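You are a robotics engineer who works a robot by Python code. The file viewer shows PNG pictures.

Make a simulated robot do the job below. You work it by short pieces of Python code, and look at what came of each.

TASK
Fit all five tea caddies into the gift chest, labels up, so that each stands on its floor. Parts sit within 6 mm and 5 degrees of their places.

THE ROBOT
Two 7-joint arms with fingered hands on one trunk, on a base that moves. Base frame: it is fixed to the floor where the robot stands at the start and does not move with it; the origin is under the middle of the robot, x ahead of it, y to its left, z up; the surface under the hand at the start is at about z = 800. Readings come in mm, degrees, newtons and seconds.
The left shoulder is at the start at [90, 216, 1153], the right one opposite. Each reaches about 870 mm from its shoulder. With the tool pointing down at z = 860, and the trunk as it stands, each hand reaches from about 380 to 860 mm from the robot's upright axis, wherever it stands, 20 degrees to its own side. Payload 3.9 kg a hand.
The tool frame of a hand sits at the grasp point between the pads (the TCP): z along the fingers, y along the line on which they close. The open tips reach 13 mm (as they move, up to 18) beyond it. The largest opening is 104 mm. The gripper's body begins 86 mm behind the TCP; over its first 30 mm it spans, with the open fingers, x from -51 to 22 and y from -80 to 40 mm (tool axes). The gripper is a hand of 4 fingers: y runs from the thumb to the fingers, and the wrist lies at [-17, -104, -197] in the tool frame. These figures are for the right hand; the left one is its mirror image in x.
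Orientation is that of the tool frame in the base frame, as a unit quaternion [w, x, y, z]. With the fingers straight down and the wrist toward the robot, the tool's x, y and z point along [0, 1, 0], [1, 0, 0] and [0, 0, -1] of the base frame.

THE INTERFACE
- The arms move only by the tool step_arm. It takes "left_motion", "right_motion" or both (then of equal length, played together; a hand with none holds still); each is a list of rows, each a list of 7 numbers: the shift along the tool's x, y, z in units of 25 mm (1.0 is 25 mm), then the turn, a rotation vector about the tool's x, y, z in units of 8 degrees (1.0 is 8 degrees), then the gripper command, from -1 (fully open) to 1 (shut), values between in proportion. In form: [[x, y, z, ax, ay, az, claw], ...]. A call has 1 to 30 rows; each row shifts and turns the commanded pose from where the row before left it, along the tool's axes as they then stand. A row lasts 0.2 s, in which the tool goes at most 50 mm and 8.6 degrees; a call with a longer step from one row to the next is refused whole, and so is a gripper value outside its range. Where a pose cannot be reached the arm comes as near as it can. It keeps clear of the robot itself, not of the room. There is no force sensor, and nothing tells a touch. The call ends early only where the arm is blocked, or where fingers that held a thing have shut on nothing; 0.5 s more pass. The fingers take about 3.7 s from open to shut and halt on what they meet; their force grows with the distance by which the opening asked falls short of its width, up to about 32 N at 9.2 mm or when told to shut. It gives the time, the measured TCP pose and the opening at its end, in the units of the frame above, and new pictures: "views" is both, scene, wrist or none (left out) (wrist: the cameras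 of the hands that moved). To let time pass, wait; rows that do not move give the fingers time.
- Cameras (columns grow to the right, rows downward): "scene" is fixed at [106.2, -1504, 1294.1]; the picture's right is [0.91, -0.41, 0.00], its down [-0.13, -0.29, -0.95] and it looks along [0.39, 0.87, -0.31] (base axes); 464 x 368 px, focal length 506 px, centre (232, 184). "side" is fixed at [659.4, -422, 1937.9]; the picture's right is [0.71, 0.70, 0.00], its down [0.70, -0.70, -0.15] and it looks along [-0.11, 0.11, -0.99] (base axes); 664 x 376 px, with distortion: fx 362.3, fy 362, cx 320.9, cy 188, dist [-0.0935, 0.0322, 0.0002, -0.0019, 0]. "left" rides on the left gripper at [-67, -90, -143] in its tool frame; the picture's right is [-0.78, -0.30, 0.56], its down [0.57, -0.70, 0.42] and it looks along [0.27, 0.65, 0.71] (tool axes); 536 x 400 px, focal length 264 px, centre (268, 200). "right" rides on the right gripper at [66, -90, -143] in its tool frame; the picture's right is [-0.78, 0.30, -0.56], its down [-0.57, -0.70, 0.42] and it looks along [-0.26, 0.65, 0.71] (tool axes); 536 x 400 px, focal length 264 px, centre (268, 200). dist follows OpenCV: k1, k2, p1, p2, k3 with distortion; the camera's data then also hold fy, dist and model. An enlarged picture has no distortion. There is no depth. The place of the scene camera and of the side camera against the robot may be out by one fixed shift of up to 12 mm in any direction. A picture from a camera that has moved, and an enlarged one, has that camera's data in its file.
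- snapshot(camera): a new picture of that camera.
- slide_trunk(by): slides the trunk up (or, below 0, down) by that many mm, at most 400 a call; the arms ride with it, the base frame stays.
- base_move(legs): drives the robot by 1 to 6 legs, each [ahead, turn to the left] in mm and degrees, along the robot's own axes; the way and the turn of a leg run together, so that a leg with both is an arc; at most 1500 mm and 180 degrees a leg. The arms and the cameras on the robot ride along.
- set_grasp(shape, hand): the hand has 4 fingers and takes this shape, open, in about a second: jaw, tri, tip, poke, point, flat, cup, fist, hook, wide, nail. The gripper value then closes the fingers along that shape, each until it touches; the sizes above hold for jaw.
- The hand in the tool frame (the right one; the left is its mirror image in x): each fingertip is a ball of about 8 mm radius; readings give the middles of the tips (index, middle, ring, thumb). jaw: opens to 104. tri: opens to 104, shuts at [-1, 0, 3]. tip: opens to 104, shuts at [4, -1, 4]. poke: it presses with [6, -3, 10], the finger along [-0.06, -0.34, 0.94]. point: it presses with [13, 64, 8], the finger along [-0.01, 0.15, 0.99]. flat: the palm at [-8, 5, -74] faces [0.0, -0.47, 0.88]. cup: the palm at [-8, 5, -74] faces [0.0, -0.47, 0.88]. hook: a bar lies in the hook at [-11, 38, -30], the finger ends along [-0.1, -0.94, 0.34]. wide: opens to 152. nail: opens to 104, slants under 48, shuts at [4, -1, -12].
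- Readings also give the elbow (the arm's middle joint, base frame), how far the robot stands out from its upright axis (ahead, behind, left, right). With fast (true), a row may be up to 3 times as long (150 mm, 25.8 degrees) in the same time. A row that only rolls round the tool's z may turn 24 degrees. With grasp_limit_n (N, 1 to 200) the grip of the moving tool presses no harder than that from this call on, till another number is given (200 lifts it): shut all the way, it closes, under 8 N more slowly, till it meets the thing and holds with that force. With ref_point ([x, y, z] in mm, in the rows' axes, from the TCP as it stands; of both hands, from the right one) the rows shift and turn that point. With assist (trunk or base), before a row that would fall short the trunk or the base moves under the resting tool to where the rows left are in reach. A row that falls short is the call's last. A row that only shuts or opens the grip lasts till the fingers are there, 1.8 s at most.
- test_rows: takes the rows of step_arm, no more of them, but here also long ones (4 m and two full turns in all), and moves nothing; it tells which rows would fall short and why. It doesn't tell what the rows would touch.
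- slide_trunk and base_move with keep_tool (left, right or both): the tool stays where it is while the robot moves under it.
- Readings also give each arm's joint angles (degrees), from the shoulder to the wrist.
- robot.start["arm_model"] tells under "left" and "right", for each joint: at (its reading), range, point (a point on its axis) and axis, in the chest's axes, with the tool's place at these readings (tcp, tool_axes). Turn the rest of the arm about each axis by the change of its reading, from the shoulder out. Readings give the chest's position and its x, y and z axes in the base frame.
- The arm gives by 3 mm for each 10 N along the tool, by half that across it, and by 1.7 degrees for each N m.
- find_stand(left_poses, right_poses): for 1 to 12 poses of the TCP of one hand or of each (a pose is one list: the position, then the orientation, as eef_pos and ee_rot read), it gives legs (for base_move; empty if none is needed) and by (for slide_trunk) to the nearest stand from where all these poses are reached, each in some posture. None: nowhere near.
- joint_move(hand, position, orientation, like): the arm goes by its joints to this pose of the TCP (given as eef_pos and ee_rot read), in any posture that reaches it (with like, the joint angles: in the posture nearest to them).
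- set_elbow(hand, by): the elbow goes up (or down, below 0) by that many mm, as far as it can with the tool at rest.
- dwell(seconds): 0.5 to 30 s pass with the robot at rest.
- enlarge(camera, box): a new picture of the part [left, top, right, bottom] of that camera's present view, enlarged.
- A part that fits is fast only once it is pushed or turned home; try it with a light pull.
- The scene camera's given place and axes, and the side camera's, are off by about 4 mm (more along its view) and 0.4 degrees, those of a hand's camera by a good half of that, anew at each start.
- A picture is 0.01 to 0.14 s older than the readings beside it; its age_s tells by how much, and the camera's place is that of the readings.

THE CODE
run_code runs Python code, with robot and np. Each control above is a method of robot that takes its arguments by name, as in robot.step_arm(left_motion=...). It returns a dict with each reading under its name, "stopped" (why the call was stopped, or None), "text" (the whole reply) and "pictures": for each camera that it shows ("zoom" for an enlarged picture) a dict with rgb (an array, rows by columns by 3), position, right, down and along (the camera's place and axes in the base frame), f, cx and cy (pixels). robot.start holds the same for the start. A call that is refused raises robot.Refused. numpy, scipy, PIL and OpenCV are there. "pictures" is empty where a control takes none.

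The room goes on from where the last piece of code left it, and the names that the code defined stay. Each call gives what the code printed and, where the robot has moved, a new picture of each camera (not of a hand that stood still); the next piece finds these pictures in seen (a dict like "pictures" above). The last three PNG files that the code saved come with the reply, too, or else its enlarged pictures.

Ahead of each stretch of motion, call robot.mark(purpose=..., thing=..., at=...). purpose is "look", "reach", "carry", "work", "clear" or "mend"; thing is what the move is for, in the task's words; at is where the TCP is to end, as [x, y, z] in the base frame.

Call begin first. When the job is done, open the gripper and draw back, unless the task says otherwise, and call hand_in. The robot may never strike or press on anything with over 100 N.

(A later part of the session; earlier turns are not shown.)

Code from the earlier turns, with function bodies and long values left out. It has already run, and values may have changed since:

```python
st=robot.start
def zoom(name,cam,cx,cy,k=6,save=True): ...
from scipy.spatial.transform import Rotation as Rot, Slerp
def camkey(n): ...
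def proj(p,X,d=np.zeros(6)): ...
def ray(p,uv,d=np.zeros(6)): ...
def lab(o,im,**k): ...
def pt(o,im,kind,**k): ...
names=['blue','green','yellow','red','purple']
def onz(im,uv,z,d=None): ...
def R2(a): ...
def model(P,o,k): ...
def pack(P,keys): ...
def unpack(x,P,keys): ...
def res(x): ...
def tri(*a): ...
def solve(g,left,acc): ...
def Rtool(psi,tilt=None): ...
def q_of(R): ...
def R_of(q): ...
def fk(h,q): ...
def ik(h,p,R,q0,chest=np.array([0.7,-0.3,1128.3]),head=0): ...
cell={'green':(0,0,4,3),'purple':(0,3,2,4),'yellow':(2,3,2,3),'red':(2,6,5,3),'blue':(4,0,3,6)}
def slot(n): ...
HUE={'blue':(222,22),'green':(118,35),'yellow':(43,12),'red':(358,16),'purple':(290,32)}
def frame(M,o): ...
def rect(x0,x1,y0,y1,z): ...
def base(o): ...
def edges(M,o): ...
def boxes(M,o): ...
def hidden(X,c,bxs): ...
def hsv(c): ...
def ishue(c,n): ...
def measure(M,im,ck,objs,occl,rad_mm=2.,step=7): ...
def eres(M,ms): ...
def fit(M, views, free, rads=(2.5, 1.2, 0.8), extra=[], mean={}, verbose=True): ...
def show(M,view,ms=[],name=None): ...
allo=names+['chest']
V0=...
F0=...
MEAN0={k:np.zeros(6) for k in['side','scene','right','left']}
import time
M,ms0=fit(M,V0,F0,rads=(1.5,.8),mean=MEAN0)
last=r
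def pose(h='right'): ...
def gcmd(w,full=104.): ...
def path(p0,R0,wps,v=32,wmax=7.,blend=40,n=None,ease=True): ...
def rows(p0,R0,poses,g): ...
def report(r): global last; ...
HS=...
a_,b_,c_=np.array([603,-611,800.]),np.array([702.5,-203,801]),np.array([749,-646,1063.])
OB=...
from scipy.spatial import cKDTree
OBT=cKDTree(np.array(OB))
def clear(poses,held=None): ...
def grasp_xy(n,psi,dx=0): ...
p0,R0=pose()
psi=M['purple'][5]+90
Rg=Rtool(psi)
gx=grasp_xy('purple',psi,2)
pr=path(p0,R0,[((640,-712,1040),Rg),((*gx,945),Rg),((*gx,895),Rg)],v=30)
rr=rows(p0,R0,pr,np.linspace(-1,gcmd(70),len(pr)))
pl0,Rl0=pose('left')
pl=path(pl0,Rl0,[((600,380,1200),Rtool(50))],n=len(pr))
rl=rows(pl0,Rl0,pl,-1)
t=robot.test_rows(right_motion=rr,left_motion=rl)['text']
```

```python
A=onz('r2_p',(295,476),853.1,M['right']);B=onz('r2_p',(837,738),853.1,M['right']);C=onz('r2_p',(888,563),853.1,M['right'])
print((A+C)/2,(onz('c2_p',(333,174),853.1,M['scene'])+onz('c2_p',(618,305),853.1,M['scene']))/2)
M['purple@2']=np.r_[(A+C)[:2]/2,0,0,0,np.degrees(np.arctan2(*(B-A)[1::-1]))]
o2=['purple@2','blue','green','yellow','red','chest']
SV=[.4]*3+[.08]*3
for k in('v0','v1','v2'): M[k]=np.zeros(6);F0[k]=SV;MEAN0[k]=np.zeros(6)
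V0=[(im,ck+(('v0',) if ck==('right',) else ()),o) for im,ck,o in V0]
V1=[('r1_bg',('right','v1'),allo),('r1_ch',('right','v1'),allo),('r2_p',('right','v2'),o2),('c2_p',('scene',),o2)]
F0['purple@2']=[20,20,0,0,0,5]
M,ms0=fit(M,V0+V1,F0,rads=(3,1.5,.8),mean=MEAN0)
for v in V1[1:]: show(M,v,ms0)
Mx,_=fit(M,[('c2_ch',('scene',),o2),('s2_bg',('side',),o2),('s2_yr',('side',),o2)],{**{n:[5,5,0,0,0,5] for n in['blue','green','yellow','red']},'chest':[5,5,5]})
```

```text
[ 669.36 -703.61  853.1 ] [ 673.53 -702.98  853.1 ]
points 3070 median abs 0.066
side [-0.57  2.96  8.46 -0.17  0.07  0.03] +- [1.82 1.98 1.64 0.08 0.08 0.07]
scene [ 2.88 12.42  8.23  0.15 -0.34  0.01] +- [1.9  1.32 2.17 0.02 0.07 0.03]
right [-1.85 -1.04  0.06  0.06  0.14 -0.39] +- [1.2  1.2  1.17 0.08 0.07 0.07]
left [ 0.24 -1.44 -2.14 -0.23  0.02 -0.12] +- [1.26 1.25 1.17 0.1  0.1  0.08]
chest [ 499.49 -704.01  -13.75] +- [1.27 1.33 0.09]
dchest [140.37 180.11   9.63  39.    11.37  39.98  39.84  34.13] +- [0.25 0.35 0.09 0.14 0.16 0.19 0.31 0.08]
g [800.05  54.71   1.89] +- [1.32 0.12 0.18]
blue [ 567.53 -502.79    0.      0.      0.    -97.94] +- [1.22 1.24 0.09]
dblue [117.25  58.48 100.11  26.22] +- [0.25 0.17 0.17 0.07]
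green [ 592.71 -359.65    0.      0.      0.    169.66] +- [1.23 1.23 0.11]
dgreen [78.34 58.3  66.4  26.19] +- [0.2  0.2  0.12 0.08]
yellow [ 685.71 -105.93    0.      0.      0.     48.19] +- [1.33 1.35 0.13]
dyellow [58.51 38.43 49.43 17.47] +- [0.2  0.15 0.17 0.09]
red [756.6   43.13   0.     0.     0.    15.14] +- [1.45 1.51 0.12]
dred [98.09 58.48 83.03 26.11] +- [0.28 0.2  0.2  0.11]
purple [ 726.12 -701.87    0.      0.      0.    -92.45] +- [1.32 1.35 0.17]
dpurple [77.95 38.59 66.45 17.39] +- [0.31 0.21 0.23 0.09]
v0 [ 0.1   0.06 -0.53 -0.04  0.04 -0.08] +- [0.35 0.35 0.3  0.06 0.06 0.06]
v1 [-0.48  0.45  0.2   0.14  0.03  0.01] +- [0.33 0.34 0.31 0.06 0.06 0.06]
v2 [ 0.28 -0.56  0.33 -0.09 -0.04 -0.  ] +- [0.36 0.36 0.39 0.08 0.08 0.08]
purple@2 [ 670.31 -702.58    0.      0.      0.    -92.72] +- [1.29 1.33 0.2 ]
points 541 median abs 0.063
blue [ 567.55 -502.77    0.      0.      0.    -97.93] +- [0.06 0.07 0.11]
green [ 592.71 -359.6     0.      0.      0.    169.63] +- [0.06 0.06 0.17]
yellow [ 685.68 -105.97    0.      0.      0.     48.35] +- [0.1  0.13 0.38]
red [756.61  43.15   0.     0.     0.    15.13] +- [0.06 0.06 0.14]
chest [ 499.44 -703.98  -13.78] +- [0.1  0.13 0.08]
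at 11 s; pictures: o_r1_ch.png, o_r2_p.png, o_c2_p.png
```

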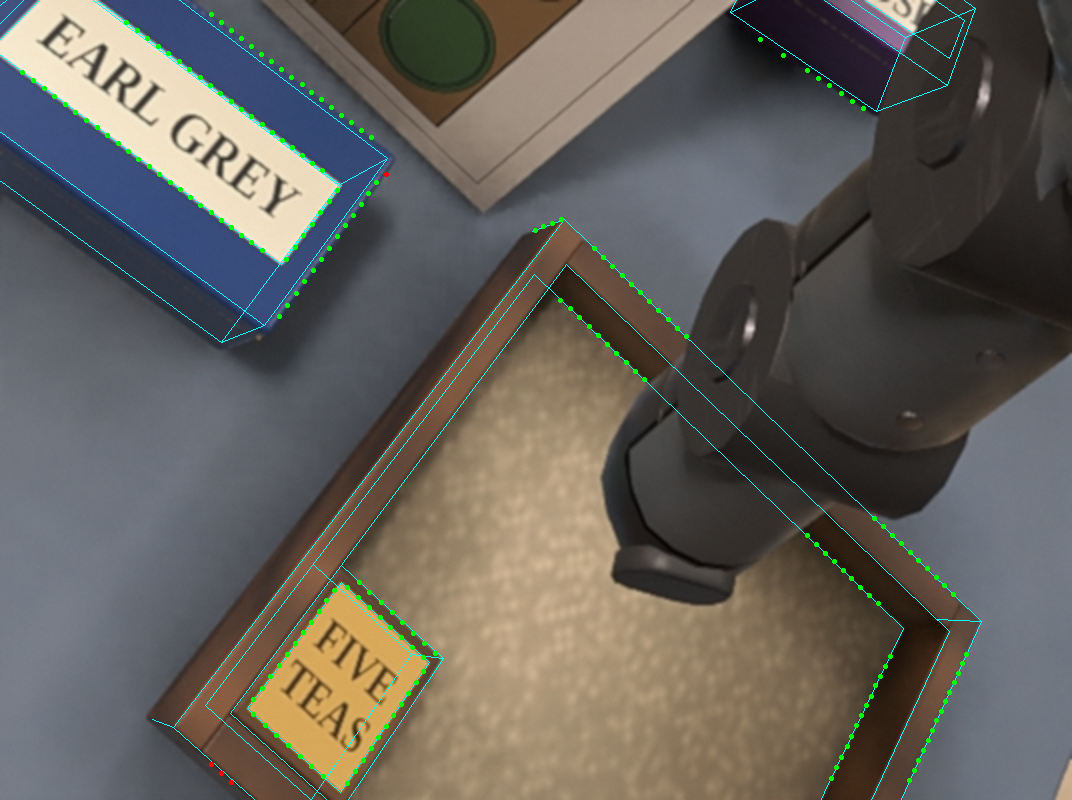

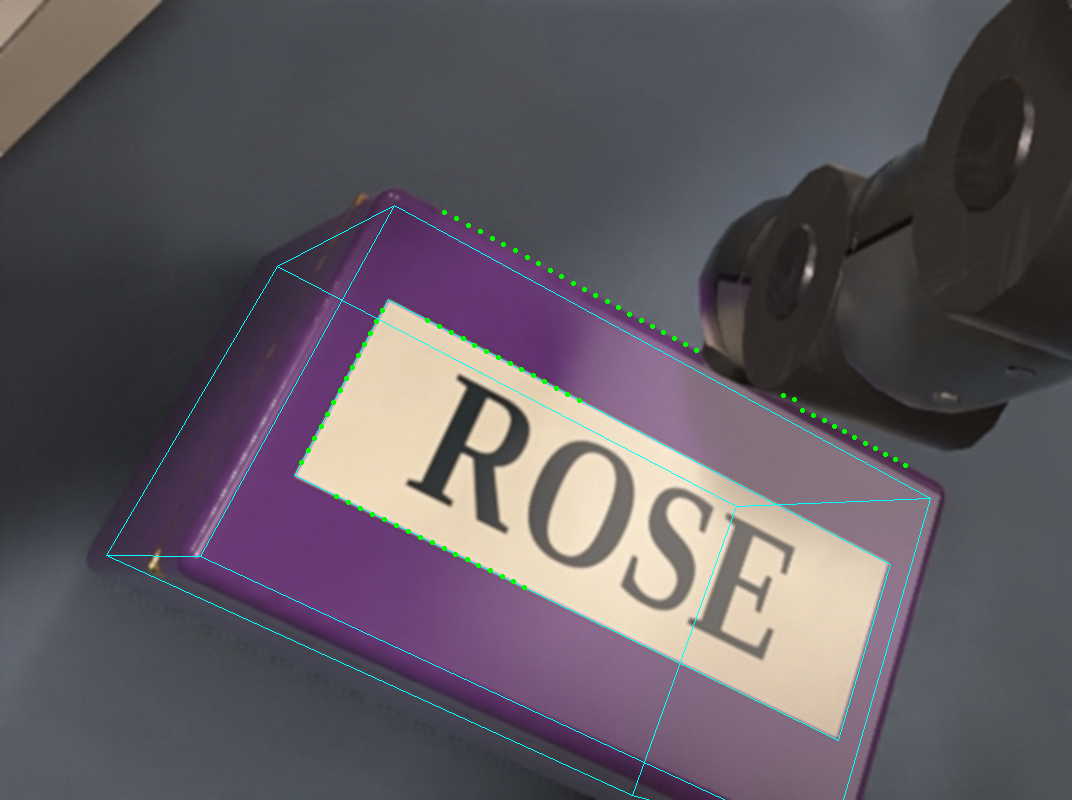

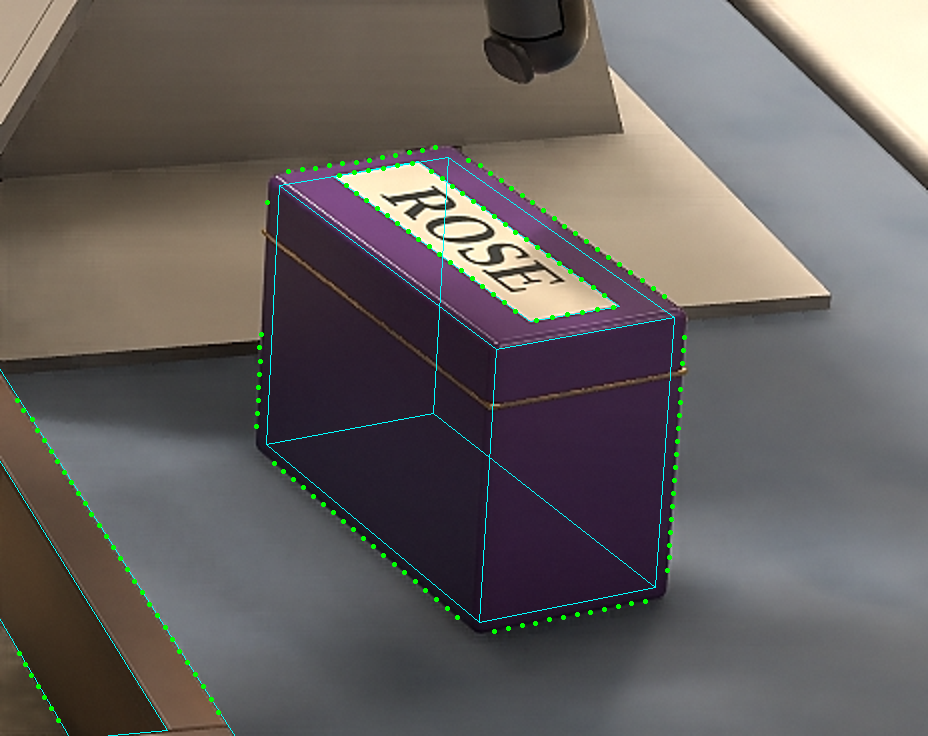

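```python
BASE=np.array([131.,-115,0])
def proj(p,X,d=np.zeros(10)):
    R=np.array([p['right'],p['down'],p['along']]);X=np.atleast_2d(X)
    if len(d)>6 and np.any(d[6:]): X=w2r(X,d)
    Xc=(X-p['position'])@R.T
    Xc=Rot.from_rotvec(np.radians(d[3:6])).apply(Xc-d[:3])
    return np.stack([p['f']*Xc[:,0]/Xc[:,2]+p['cx'],p['f']*Xc[:,1]/Xc[:,2]+p['cy']],1)
def w2r(X,d=None):
    if d is None: d=M['odo']
    return Rot.from_euler('z',d[9],degrees=True).apply(np.asarray(X,float)-BASE)+BASE+d[6:9]
def ray(p,uv,d=np.zeros(10)):
    R=np.array([p['right'],p['down'],p['along']])
    v=np.array([(uv[0]-p['cx'])/p['f'],(uv[1]-p['cy'])/p['f'],1])
    v=Rot.from_rotvec(np.radians(d[3:6])).inv().apply(v)
    return p['position']+d[:3]@R-(d[6:9] if len(d)>6 else 0), (v@R)/np.linalg.norm(v)
for k in['side','scene','right','left','v0','v1','v2']: M[k]=np.r_[M[k][:6],np.zeros(4)];MEAN0[k]=np.zeros(10)
M['odo']=np.zeros(10);MEAN0['odo']=np.zeros(10);F0['odo']=[0]*6+[3,3,0,.3]
import inspect
def ishue(c,n,lo=False):
    h=hsv(c);return (np.abs((h[:,0]-HUE[n][0]+180)%360-180)<HUE[n][1])&(h[:,1]>(.42 if n in('blue','yellow') else .28)*np.where((h[:,2]>.45)&(n in('purple','green','red')),.55,1))
M,ms0=fit(M,V0+V1,F0,rads=(1.5,.8),mean=MEAN0)
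print([ (M['d'+n][2]/.85).round(2) for n in names])
p0,R0=pose();psi=M['purple@2'][5]+90+M['odo'][9];Rg=Rtool(psi);G=w2r(np.r_[M['purple@2'][:2],M['g'][0]+M['g'][1]-9])+Rg[:,0]*0
pr=path(p0,R0,[((G[0],G[1],890),Rg),(G,Rg)],v=18,blend=18)
print(G,len(pr),clear(pr));print(np.array([p for p,_ in pr]))
```

```text
points 3172 median abs 0.066
side [-0.36  2.94  7.87 -0.17  0.08  0.03  0.    0.    0.    0.  ] +- [1.81 1.98 1.57 0.08 0.08 0.07]
scene [ 2.95 12.78  7.15  0.15 -0.34  0.    0.    0.    0.    0.  ] +- [1.89 1.3  1.96 0.02 0.07 0.03]
right [-1.7  -1.07 -0.08  0.08  0.14 -0.38  0.    0.    0.    0.  ] +- [1.19 1.2  1.17 0.08 0.07 0.07]
left [ 0.19 -1.31 -2.06 -0.23  0.01 -0.12  0.    0.    0.    0.  ] +- [1.26 1.24 1.16 0.1  0.1  0.08]
chest [ 499.39 -704.42  -13.75] +- [1.27 1.3  0.09]
dchest [140.5  180.24   9.65  39.07  11.41  40.02  39.76  34.16] +- [0.23 0.32 0.09 0.14 0.16 0.18 0.28 0.07]
g [799.57  54.79   1.89] +- [1.27 0.11 0.18]
blue [ 567.51 -502.96    0.      0.      0.    -97.94] +- [1.22 1.23 0.09]
dblue [117.36  58.53 100.2   26.24] +- [0.23 0.17 0.16 0.06]
green [ 592.72 -359.69    0.      0.      0.    169.63] +- [1.23 1.23 0.11]
dgreen [78.41 58.28 66.45 26.21] +- [0.2  0.19 0.11 0.07]
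yellow [ 685.8  -105.76    0.      0.      0.     48.19] +- [1.33 1.34 0.13]
dyellow [58.54 38.46 49.47 17.48] +- [0.19 0.15 0.17 0.08]
red [756.74  43.43   0.     0.     0.    15.14] +- [1.45 1.48 0.12]
dred [98.16 58.53 83.09 26.14] +- [0.27 0.19 0.19 0.11]
purple [ 726.26 -702.25    0.      0.      0.    -92.42] +- [1.31 1.32 0.17]
dpurple [77.71 38.73 66.47 17.41] +- [0.3  0.2  0.22 0.08]
v0 [ 0.02  0.12 -0.49 -0.04  0.06 -0.09  0.    0.    0.    0.  ] +- [0.34 0.35 0.3  0.06 0.06 0.06]
v1 [-0.51  0.46  0.29  0.13  0.03  0.    0.    0.    0.    0.  ] +- [0.33 0.34 0.31 0.06 0.06 0.06]
v2 [ 0.4  -0.63  0.2  -0.08 -0.06  0.01  0.    0.    0.    0.  ] +- [0.34 0.36 0.38 0.08 0.07 0.08]
purple@2 [ 670.4  -702.95    0.      0.      0.    -92.67] +- [1.29 1.3  0.17]
odo [0. 0. 0. 0. 0. 0. 0. 0. 0. 0.] +- [3.  3.  0.3]
[np.float64(117.89), np.float64(78.18), np.float64(58.2), np.float64(97.75), np.float64(78.2)]
[ 670.4  -702.95  845.35] 8 [40. 42. 44. 44. 45. 48. 49. 51.]
[[ 723.84 -702.09  894.06]
 [ 712.31 -702.28  893.19]
 [ 695.03 -702.55  891.87]
 [ 679.31 -702.81  889.11]
 [ 671.29 -702.94  879.2 ]
 [ 670.4  -702.95  862.69]
 [ 670.4  -702.95  851.13]
 [ 670.4  -702.95  845.35]]
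at 11 s; pictures: none, as the robot has not moved
```

```python
V1=[(im,ck+(('odo',) if ck[0]=='right' else ()),o) for im,ck,o in V1]
M,ms0=fit(M,V0+V1,F0,rads=(1.5,.8),mean=MEAN0,verbose=False)
for k in('odo','g','dchest','chest','purple@2','right'): print(k,M[k])
p0,R0=pose();psi=M['purple@2'][5]+90+M['odo'][9];Rg=Rtool(psi);G=w2r(np.r_[M['purple@2'][:2],M['g'][0]+M['g'][1]-9.5])+Rg[:,0]*1
pr=path(p0,R0,[((G[0],G[1],890),Rg),(G,Rg)],v=18,blend=18)
robot.mark(purpose='reach',thing='ROSE tea caddy',at=[float(v) for v in G])
report(robot.step_arm(right_motion=rows(p0,R0,pr,gcmd(70))));print(G,psi)
zoom('r3_p','right',240,275,2.5,save=False);zoom('c3_p','scene',318,238,6,save=False)
M['v3']=np.zeros(10)
V=[('r3_p',('right','v3','odo'),o2),('c3_p',('scene',),o2)]
Mx,ms=fit(M,V,{'purple@2':[5,5,0,0,0,5],'v3':[1,1,1,.1,.1,.1]})
for v in V: show(Mx,v,ms)
if np.abs(Mx['purple@2']-M['purple@2']).max()<1.5 and sum(len(m[6]) for m in ms if m[2]=='purple@2')>100:
    report(robot.step_arm(right_motion=[[0]*6+[gcmd(30)]]*2,grasp_limit_n=15))
```

```text
odo [ 0.    0.    0.    0.    0.    0.   -1.44  0.18  0.   -0.05]
g [798.9   54.87   1.9 ]
dchest [140.71 180.55   9.67  39.12  11.44  40.08  39.89  34.22]
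chest [ 500.57 -704.95  -13.64]
purple@2 [ 671.84 -703.17    0.      0.      0.    -92.57]
right [-1.53 -0.67 -0.29  0.06  0.17 -0.33  0.    0.    0.    0.  ]
stopped None t 13.3 pos [ 669.  -701.3  846.5] psi -2.27 z axis [ 0.24 -0.25] w 68.9
 tips [[11.6, 41.9, 3.9], [-10.9, 42.9, 4.5], [-33.0, 43.0, 0.1], [-0.5, -43.9, 2.9]] q [1.7, 54.5, 3.6, 80.2, 59.2, -52.0, -8.7] elbow [240.4, -573.5, 1068.1] chest [130.7, -114.7, 1236.7]
[ 669.94 -702.46  844.27] -2.621741303166249
points 43 median abs 0.081
purple@2 [ 671.8  -704.19    0.      0.      0.    -92.44] +- [5.   0.37 1.48]
v3 [-0.32 -0.18 -0.05 -0.01  0.01 -0.    0.    0.    0.    0.  ] +- [0.63 0.9  0.99 0.1  0.1  0.1 ]
at 13 s; pictures: scene, right, side, o_r3_p.png, o_c3_p.png
```

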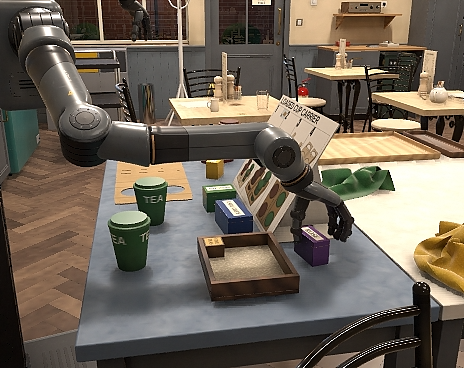

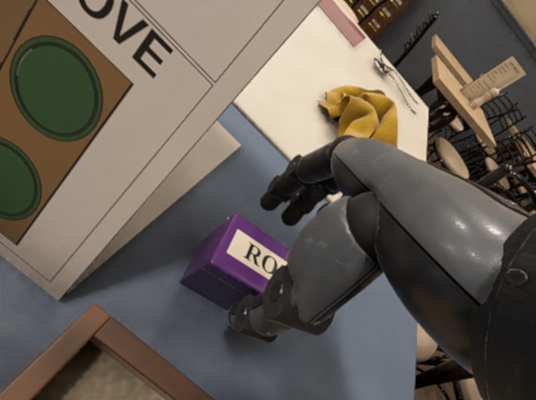

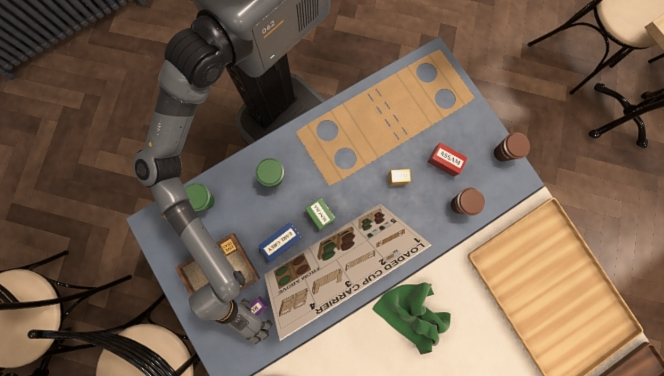

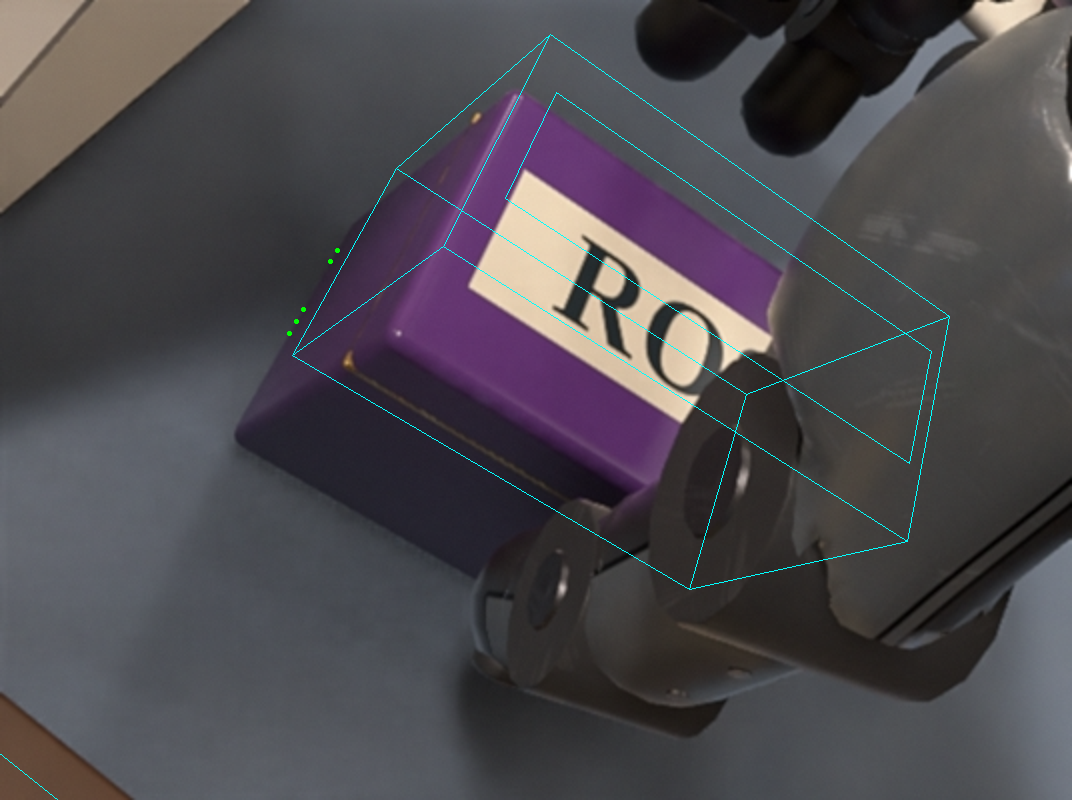

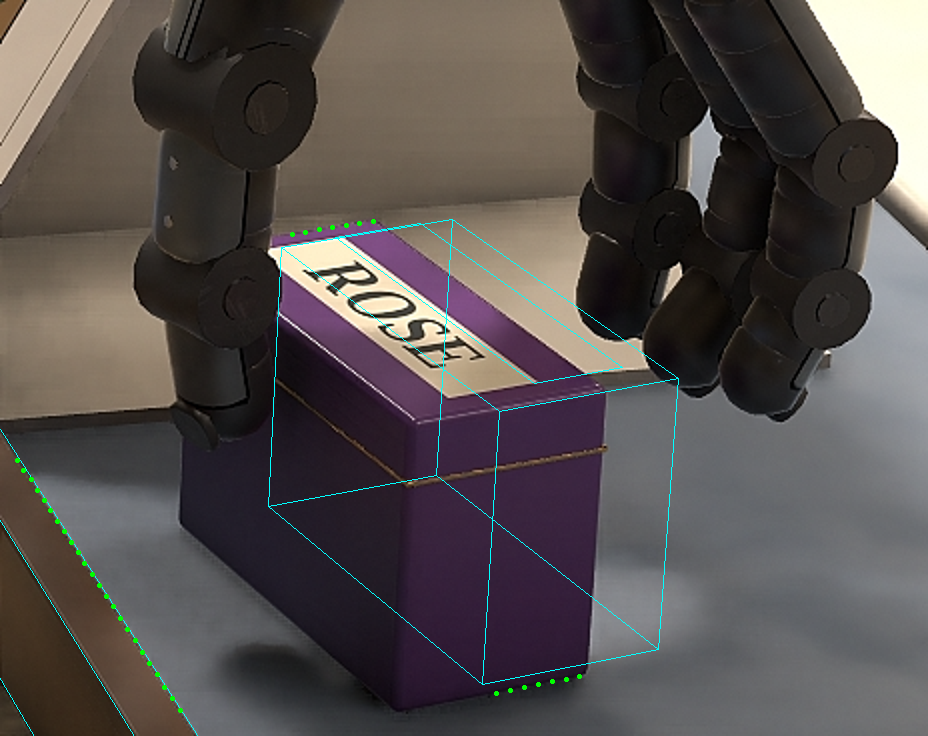

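```python
M['purple@3']=M['purple@2']+np.array([-15,0,0,0,0,0]);o3=['purple@3']+o2[1:]
V=[('r3_p',('right','v3','odo'),o3),('c3_p',('scene',),o3)]
M,ms=fit(M,V,{'purple@3':[5,5,1,2,2,5],'v3':[1,1,1,.1,.1,.1]},rads=(4,2,.8))
time.sleep(1.5)
zoom('r3_q','right',240,275,2.5,save=False);zoom('c3_q','scene',318,238,6,save=False)
V=[('r3_q',('right','v3','odo'),o3),('c3_q',('scene',),o3)]
Mx,ms=fit(M,V,{'purple@3':[5,5,1,2,2,5]},rads=(4,2,.8))
for v in V: show(Mx,v,ms)
```

```text
points 230 median abs 0.058
purple@3 [ 655.64 -703.24   -0.06    0.08   -0.1   -92.69] +- [0.52 0.69 0.36 0.12 0.23 0.23]
v3 [-2.02  1.77 -1.76  0.08  0.01  0.04  0.    0.    0.    0.  ] +- [0.59 0.61 0.62 0.1  0.09 0.09]
points 234 median abs 0.064
purple@3 [ 655.65 -703.22   -0.06    0.09   -0.1   -92.68] +- [0.2  0.12 0.07 0.11 0.22 0.2 ]
at 13 s; pictures: o_r3_q.png, o_c3_q.png
```

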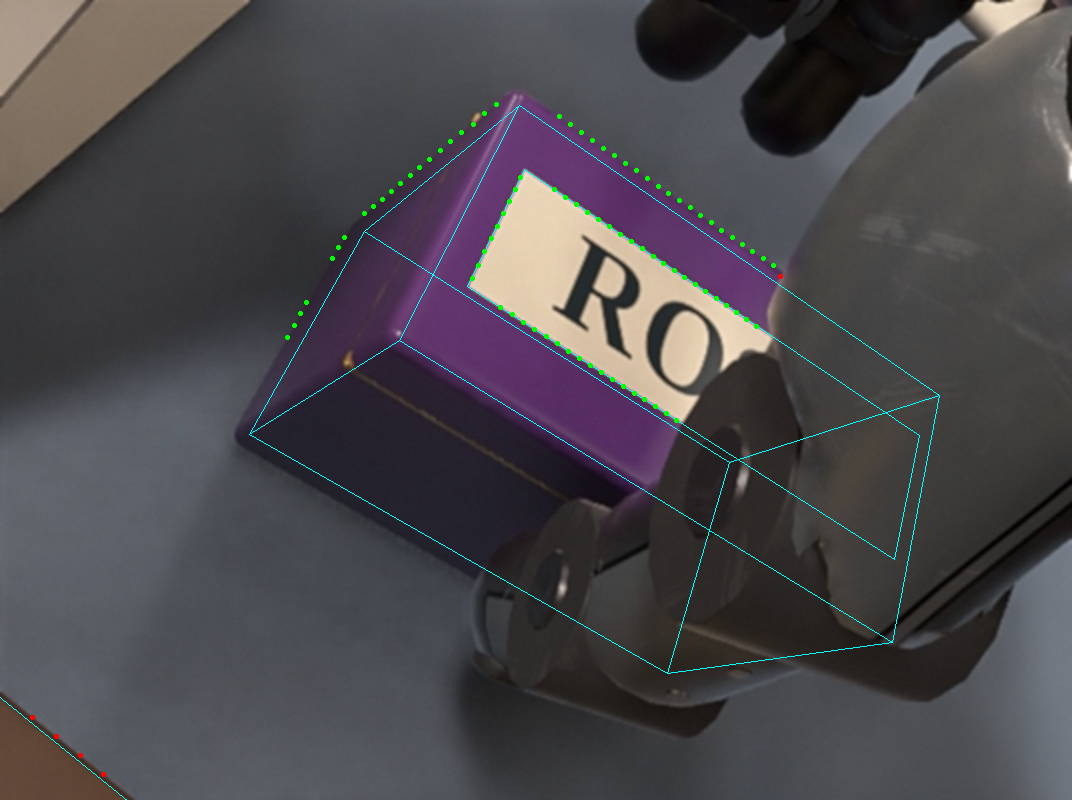

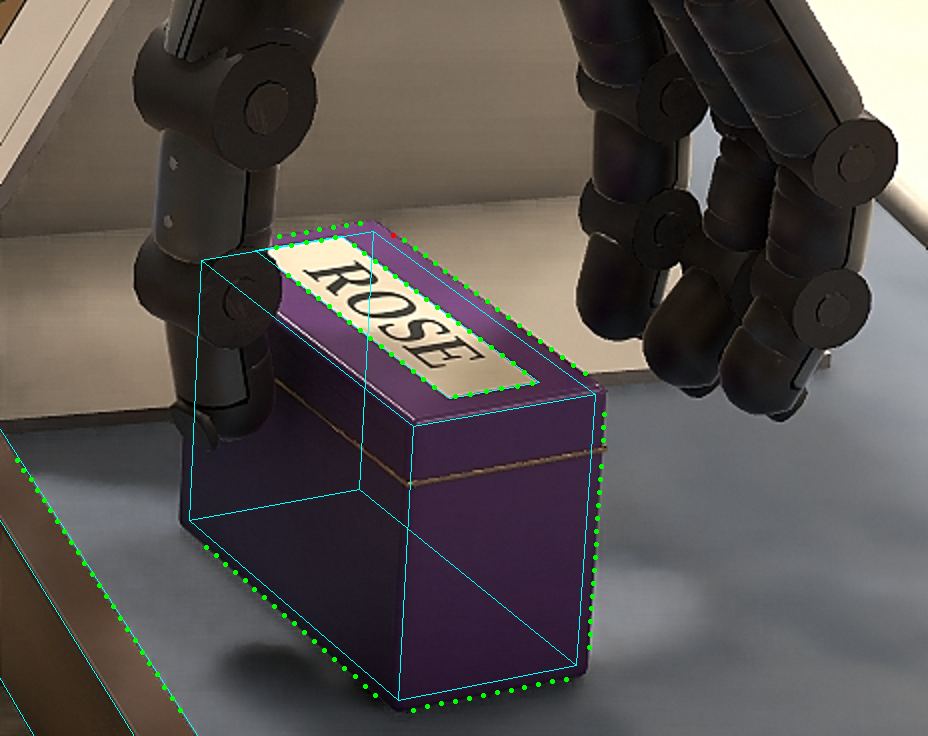

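```python
F0.pop('purple@2');F0['purple@3']=[20,20,0,0,0,5];F0.pop('v2');F0['v3']=SV;MEAN0['v3']=np.zeros(10)
zoom('r3_ch','right',110,345,3,save=False);zoom('s3_p','side',245,300,6,save=False)
V1=V1[:2]+[('r3_q',('right','v3','odo'),o3),('r3_ch',('right','v3','odo'),o3),('c3_q',('scene',),o3),('s3_p',('side',),o3)]
M,ms0=fit(M,V0+V1,F0,rads=(2,1.2,.8),mean=MEAN0)
for v in V1[2:]:
    if v[0]!='c3_q': show(M,v,ms0)
```

```text
points 3174 median abs 0.067
side [ 0.57  3.6   4.3  -0.15  0.09  0.2   0.    0.    0.    0.  ] +- [1.84 1.96 1.59 0.08 0.08 0.1 ]
scene [ 8.09 13.66  1.94  0.15 -0.18  0.06  0.    0.    0.    0.  ] +- [2.46 1.27 2.06 0.02 0.09 0.04]
right [-1.42  0.07 -0.36 -0.06  0.16 -0.28  0.    0.    0.    0.  ] +- [1.2  1.21 1.18 0.08 0.07 0.09]
left [-0.57 -1.39 -1.92 -0.15  0.1   0.    0.    0.    0.    0.  ] +- [1.26 1.26 1.16 0.11 0.1  0.09]
chest [ 501.5  -706.21  -13.56] +- [1.4  1.34 0.11]
dchest [141.16 181.04   9.71  39.12  11.39  40.27  39.92  34.3 ] +- [0.21 0.31 0.08 0.13 0.16 0.19 0.31 0.07]
g [798.12  54.98   1.86] +- [1.25 0.11 0.17]
blue [ 569.3  -503.71    0.      0.      0.    -97.77] +- [1.29 1.27 0.11]
dblue [117.83  58.77 100.62  26.36] +- [0.23 0.16 0.15 0.06]
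green [ 594.18 -359.77    0.      0.      0.    169.82] +- [1.26 1.26 0.13]
dgreen [78.77 58.46 66.77 26.32] +- [0.19 0.19 0.12 0.07]
yellow [ 686.92 -104.42    0.      0.      0.     48.36] +- [1.37 1.37 0.15]
dyellow [58.79 38.63 49.7  17.56] +- [0.19 0.14 0.17 0.08]
red [757.74  45.65   0.     0.     0.    15.31] +- [1.51 1.51 0.13]
dred [98.57 58.79 83.47 26.25] +- [0.26 0.19 0.19 0.11]
purple [ 729.34 -703.53    0.      0.      0.    -92.24] +- [1.46 1.43 0.18]
dpurple [78.48 38.62 66.55 17.51] +- [0.25 0.19 0.18 0.07]
v0 [ 0.15 -0.17 -0.3  -0.07  0.04 -0.08  0.    0.    0.    0.  ] +- [0.37 0.38 0.34 0.06 0.06 0.06]
v1 [ 0.14  0.1   0.28  0.05 -0.04  0.02  0.    0.    0.    0.  ] +- [0.33 0.36 0.35 0.06 0.06 0.07]
odo [ 0.    0.    0.    0.    0.    0.   -0.32 -0.75  0.    0.04] +- [0.98 0.89 0.09]
purple@3 [ 656.96 -704.52   -0.06    0.08   -0.1   -92.65] +- [1.43 1.38 0.19]
v3 [-0.37  0.07 -0.    0.01  0.03  0.01  0.    0.    0.    0.  ] +- [0.34 0.37 0.38 0.08 0.07 0.08]
at 13 s; pictures: o_r3_q.png, o_r3_ch.png, o_s3_p.png
```

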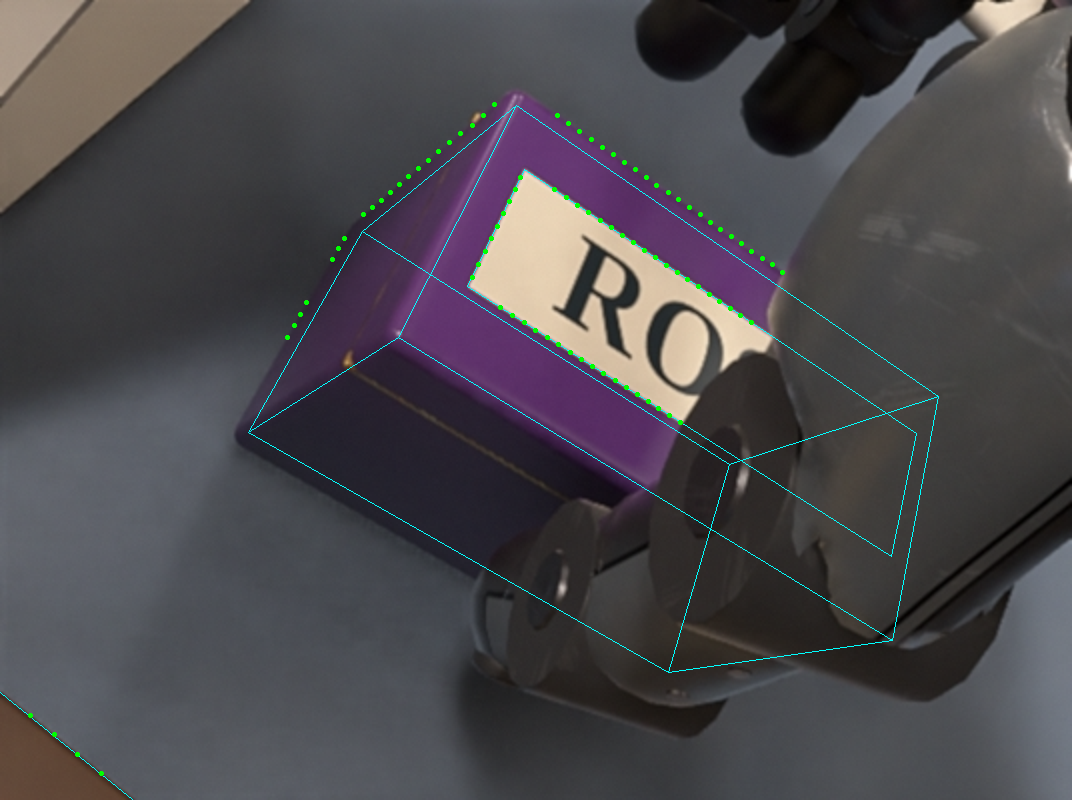

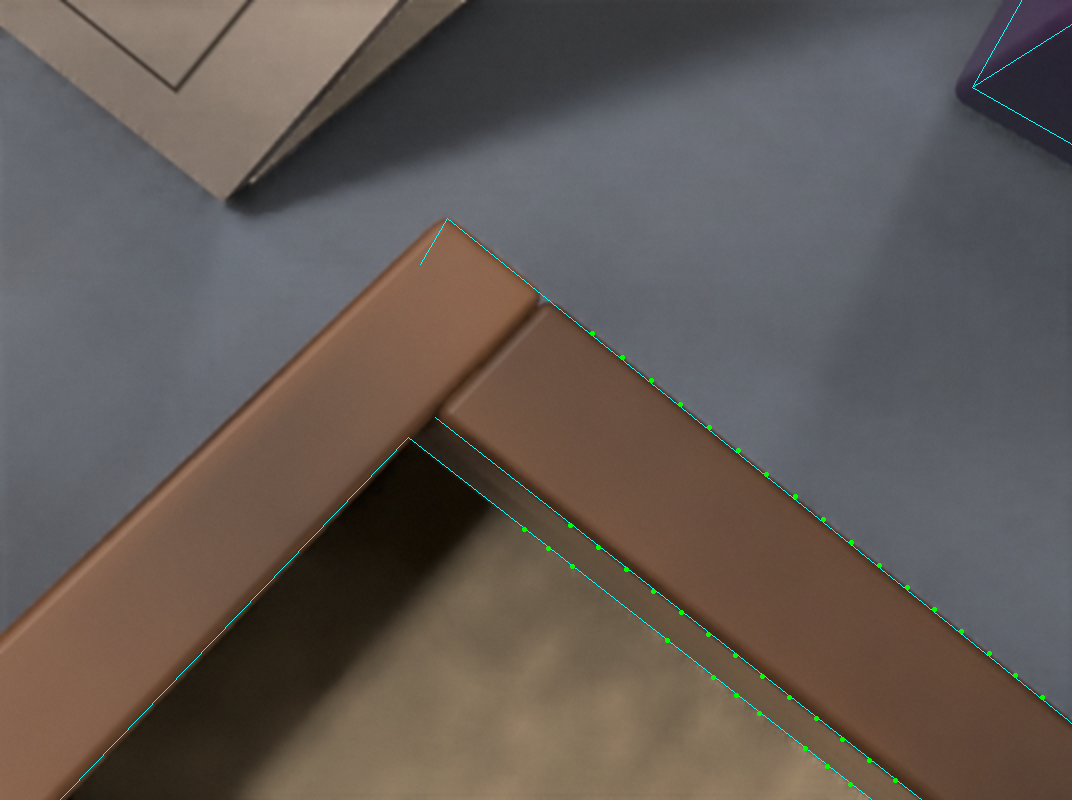

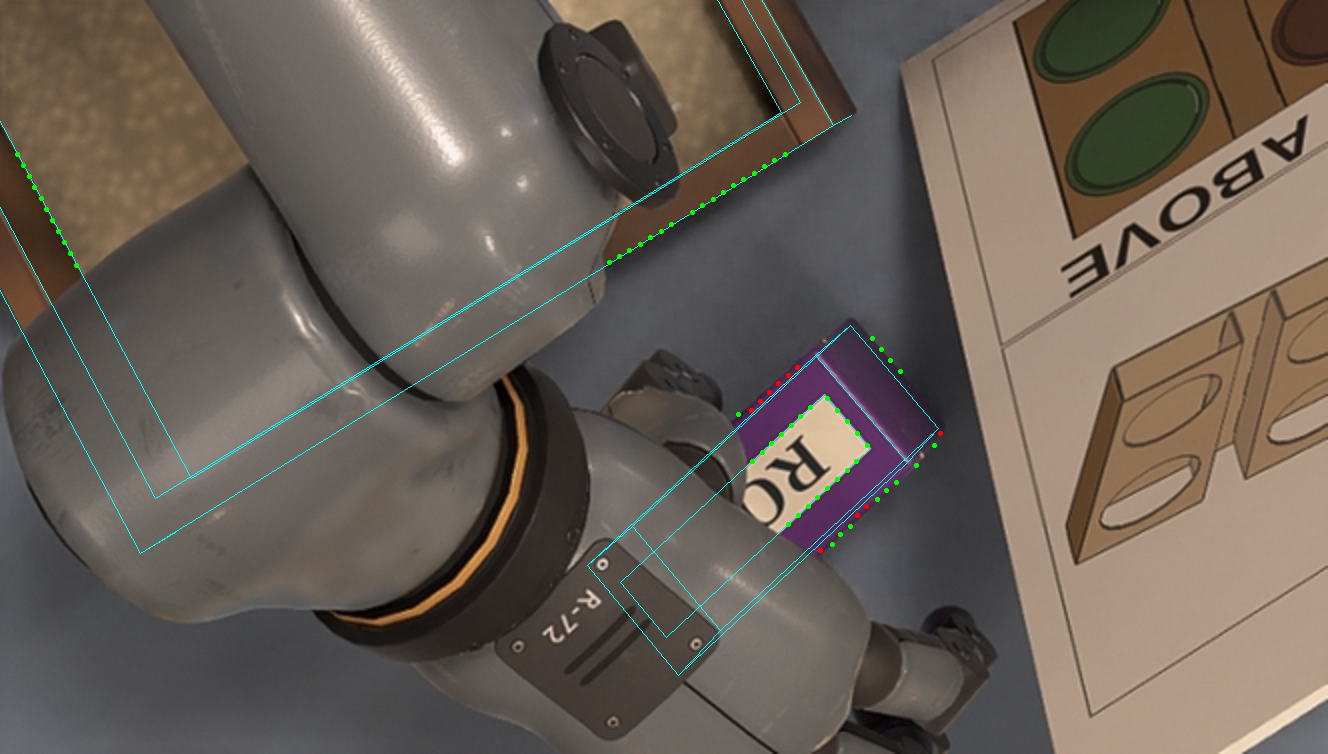

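```python
M['purple@3'][2:5]=0
p0,R0=pose();psi=M['purple@3'][5]+90+M['odo'][9];Rg=Rtool(psi);G=w2r(np.r_[M['purple@3'][:2],M['g'][0]+M['g'][1]-9.])+Rg[:,0]*2
pr=path(p0,R0,[(G,Rg)],n=2)
robot.mark(purpose='reach',thing='ROSE tea caddy',at=[float(v) for v in G])
report(robot.step_arm(right_motion=rows(p0,R0,pr,[gcmd(70),gcmd(64)])+[[0]*6+[gcmd(30)]]*2,grasp_limit_n=15));print(G,psi)
cnt=[3]
def look(objs,pts,ks=6,kr=2.2,side=True):
    cnt[0]+=1;i=cnt[0];vk=f'v{i}';M[vk]=np.zeros(10);V=[]
    for j,X in enumerate(pts):
        for cam,k in(('scene',ks),('side',6)):
            if cam=='side' and not side: continue
            u=proj(st['pictures'][cam],X,M[cam])[0];nm=f"{'c' if cam=='scene' else 's'}{i}_{j}";zoom(nm,cam,*u,k,save=False);V.append((nm,(cam,),objs))
    zoom(f'r{i}','right',215,290,kr,save=False);V.append((f'r{i}',('right',vk,'odo'),objs))
    return V,vk
V,vk=look(o3,[np.r_[G[:2],835]])
M,ms=fit(M,V,{'purple@3':[5,5,3,5,5,5],vk:SV},rads=(4,2,.8))
for v in V: show(M,v,ms)
```

```text
stopped None t 15.3 pos [ 657.3 -704.3  842.4] psi -2.75 z axis [ 0.16 -0.17] w 34.5
 tips [[8.9, 25.4, 4.0], [-11.1, 24.8, 4.1], [-31.6, 25.3, 0.1], [0.0, -25.1, 1.8]] q [-0.9, 54.5, 4.9, 82.1, 59.0, -51.6, -8.1] elbow [231.7, -573.2, 1071.3] chest [130.8, -114.8, 1236.7]
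[ 657.1  -702.95  844.1 ] -2.6178602121494743
points 375 median abs 0.082
purple@3 [ 658.83 -704.67   -0.05    0.06   -0.04  -94.42] +- [0.15 0.12 0.06 0.1  0.16 0.15]
v4 [ 0.79  0.97  0.72  0.08 -0.1   0.    0.    0.    0.    0.  ] +- [0.22 0.21 0.21 0.07 0.07 0.08]
at 15 s; pictures: scene, right, side, o_c4_0.png, o_s4_0.png, o_r4.png
```

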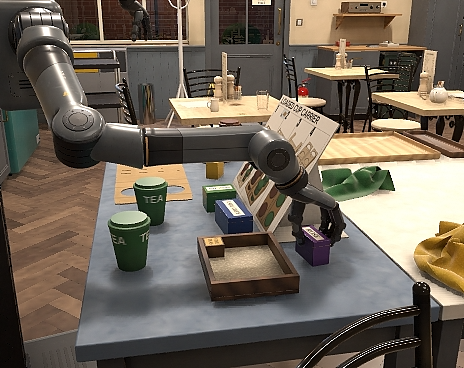

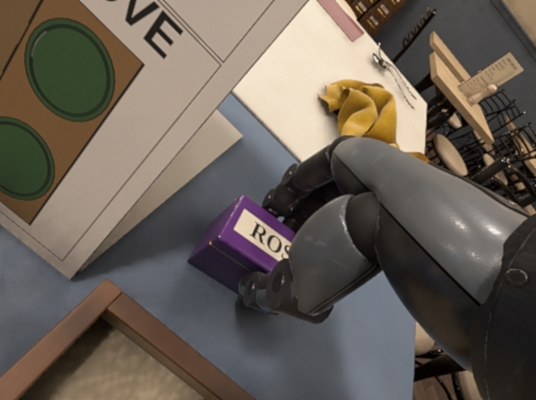

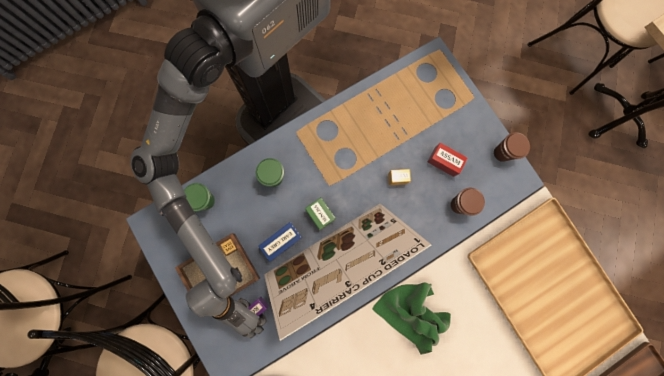

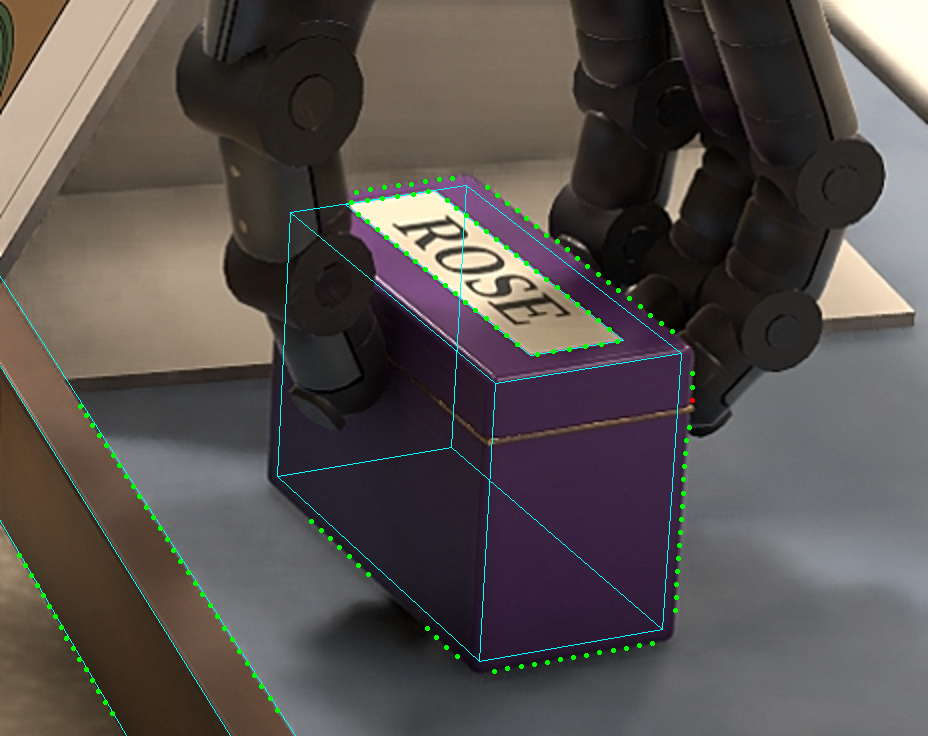

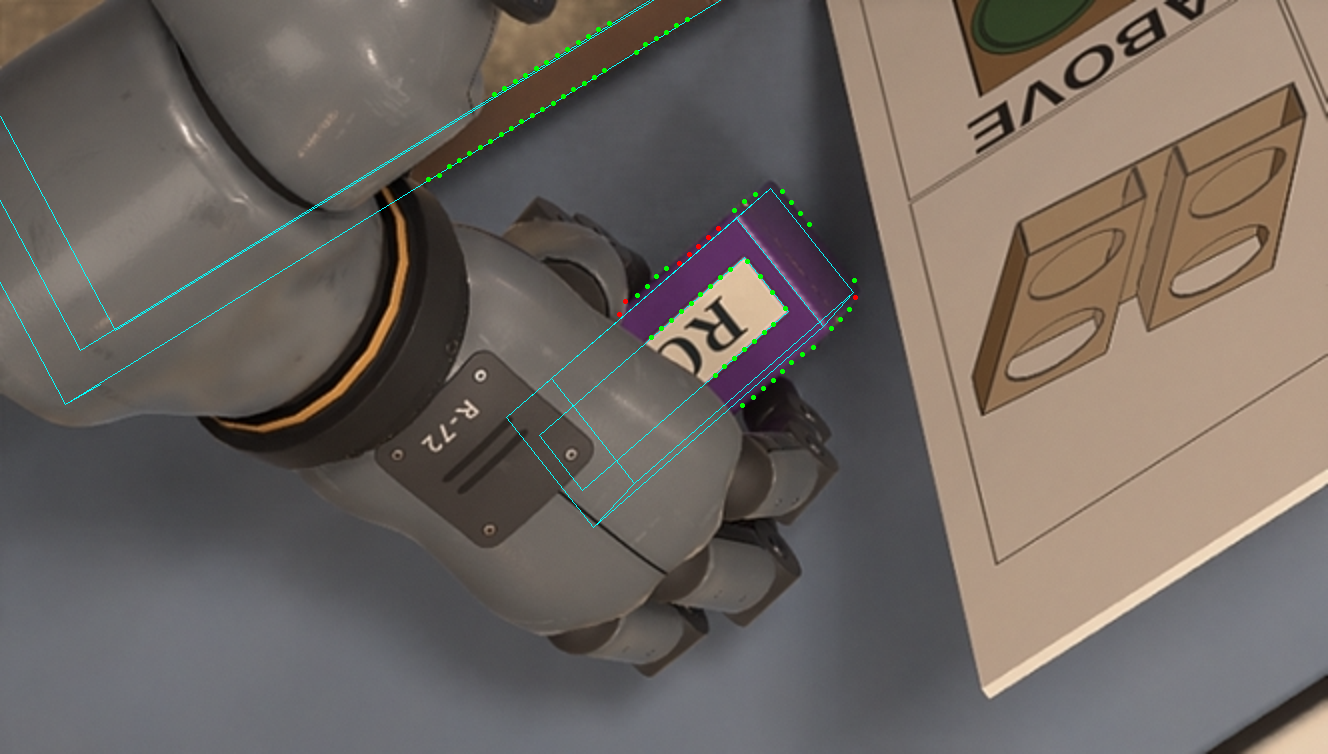

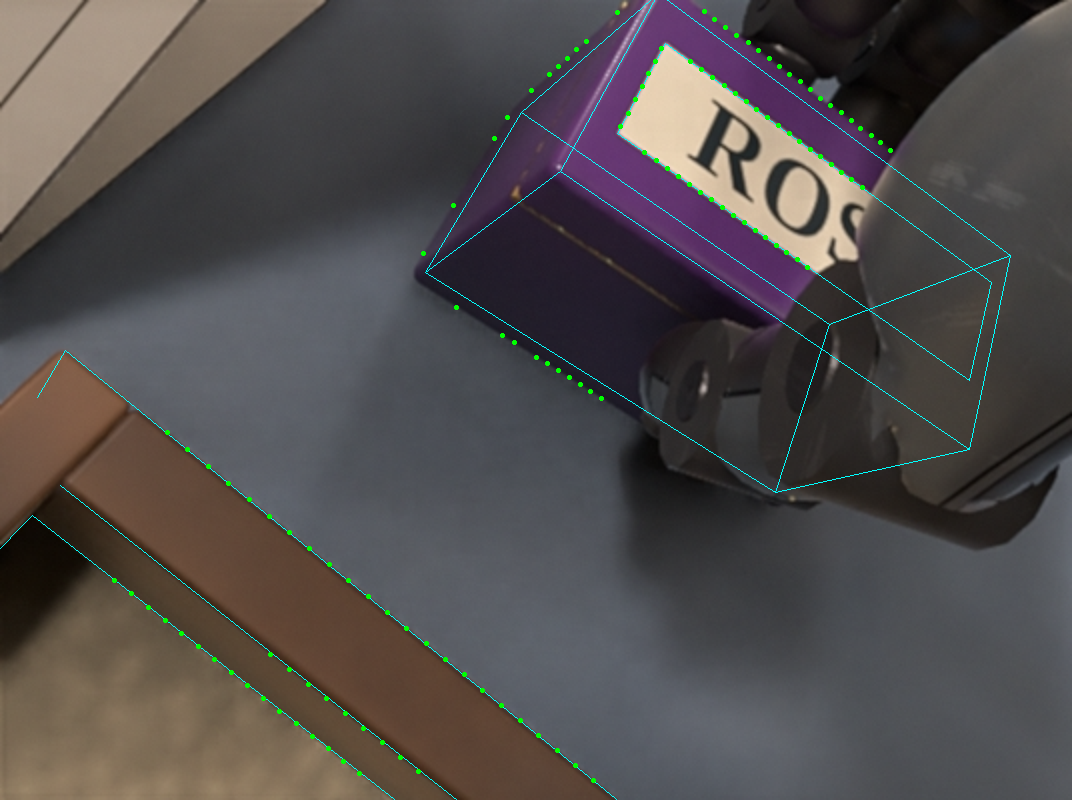

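```python
def slot_local(n):
    i,j,w,h=cell[n];return np.array([(i+w/2-3.5)*19.97,(j+h/2-4.5)*19.97])
def target(o,off=(0,0),h=0.):
    c=M['chest'];n=base(o);i,j,w,hh=cell[n];y0=c[2]+(0 if w>hh else 90);yaw=y0+180*np.round((YAW[n]-y0)/180)
    return np.r_[c[:2]+R2(c[2])@(slot_local(n)+np.array(off)),M['g'][0]+M['dchest'][4]+h],Rot.from_euler('z',yaw,degrees=True).as_matrix()
YAW={'purple':-103,'yellow':-103,'green':167,'blue':-103,'red':-13}
def tool_for(o,off=(0,0),h=0.):
    t,R=frame(M,o);tt,Rt=target(o,off,h);p0,R0=pose();D=Rt@R.T
    return w2r(tt)+D@(p0-w2r(t)),D@R0
def heldpts(o):
    t,R=frame(M,o);p0,R0=pose();L,W=M['d'+base(o)][:2]
    X=np.array([(x,y,z) for x in np.linspace(-L/2,L/2,7) for y in np.linspace(-W/2,W/2,5) for z in(0,27,55)])@R.T+t
    return (X-p0)@R0
def status(o,MM=None):
    MM=MM or M;t,R=frame(MM,o);tc,Rc=frame(MM,'chest');n=base(o);L,W=MM['d'+n][:2];l=(t-tc)@Rc
    C=(np.array([(x*L/2,y*W/2,0) for x in(-1,1) for y in(-1,1)])@R.T+t-tc)@Rc
    print(o,'off',l[:2]-slot_local(n),'h %.2f'%(l[2]-MM['dchest'][4]),'yaw %.2f'%((MM[o][5]-MM['chest'][2]+45)%90-45),'lean',np.degrees(R[:,2]@Rc)[:2],'x',np.array([C[:,0].min(),C[:,0].max()]),'y',np.array([C[:,1].min(),C[:,1].max()]))
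def follow(o,p0,R0):
    p1,R1=pose();t,R=frame(M,o);D=R1@R0.T;t=p1+D@(w2r(t)-p0);t=t-(w2r(t)-t);R=D@R
    z=R[:,2];ax=np.cross([0,0,1],z);Ry=Rot.from_rotvec(ax).inv().as_matrix()@R
    M[o]=np.r_[t[:2],t[2]-M['g'][0],np.degrees(ax[:2]),np.degrees(np.arctan2(Ry[1,0],Ry[0,0]))]
SV=[.9]*3+[.2]*3
o='purple@3';p0,R0=pose();p1,R1=tool_for(o,(5,-5),8);zc=p0[2]+68
pr=path(p0,R0,[((p0[0],p0[1],zc),R0),((p1[0],p1[1],zc),R1),(p1,R1)],v=22,blend=25)
print(len(pr),clear(pr,heldpts(o)))
rr=rows(p0,R0,pr,gcmd(30));t=robot.test_rows(right_motion=rr)['text'];print(t)
if 'short' not in t:
    robot.mark(purpose='carry',thing='ROSE tea caddy',at=[float(v) for v in tool_for(o)[0]])
    report(robot.step_arm(right_motion=rr));print(p1);follow(o,p0,R0);status(o)
    V,vk=look(o3,[frame(M,o)[0]+[0,0,20]],ks=5,kr=1.8)
    M,ms=fit(M,V,{o:[5,5,5,5,5,5],vk:SV},rads=(4,2,.8));status(o)
    for v in V: show(M,v,ms)
```

```text
17 [ 45.  43.  41.  40.  40.  43.  47.  55.  67.  81.  94. 109.  92.  81.  78.  81.  81.]
every row is in reach
right fingertips at the last pose, as now bent (base frame): [[485.0, -685.0, 859.0], [481.0, -704.0, 859.0], [476.0, -725.0, 863.0], [434.0, -683.0, 860.0]]
stopped None t 19.0 pos [ 458.3 -688.   861.1] psi -11.86 z axis [-0.31  0.19] w 33.8
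 tips [[8.9, 25.4, 4.0], [-11.1, 24.8, 4.1], [-31.6, 25.3, 0.1], [0.0, -25.1, 1.8]] q [-41.1, 41.3, 29.3, 116.8, 53.6, -53.3, -1.0] elbow [39.5, -524.8, 1076.1] chest [130.7, -114.8, 1236.7]
[ 457.64 -690.3   861.84]
purple@3 off [ 4.73 -2.35] h 7.24 yaw 0.04 lean [ 0.48 -0.34] x [-64.53 -25.86] y [-31.61  46.89]
points 444 median abs 0.102
purple@3 [ 458.41 -690.38   19.95   -0.02    0.38 -103.35] +- [0.25 0.17 0.07 0.14 0.27 0.15]
v5 [ 0.86  1.12  0.49  0.06 -0.05 -0.23  0.    0.    0.    0.  ] +- [0.38 0.42 0.24 0.14 0.1  0.08]
purple@3 off [ 4.32 -4.7 ] h 8.56 yaw 0.20 lean [0.37 0.11] x [-65.05 -26.15] y [-34.02  44.59]
at 19 s; pictures: scene, right, side, o_c5_0.png, o_s5_0.png, o_r5.png
```

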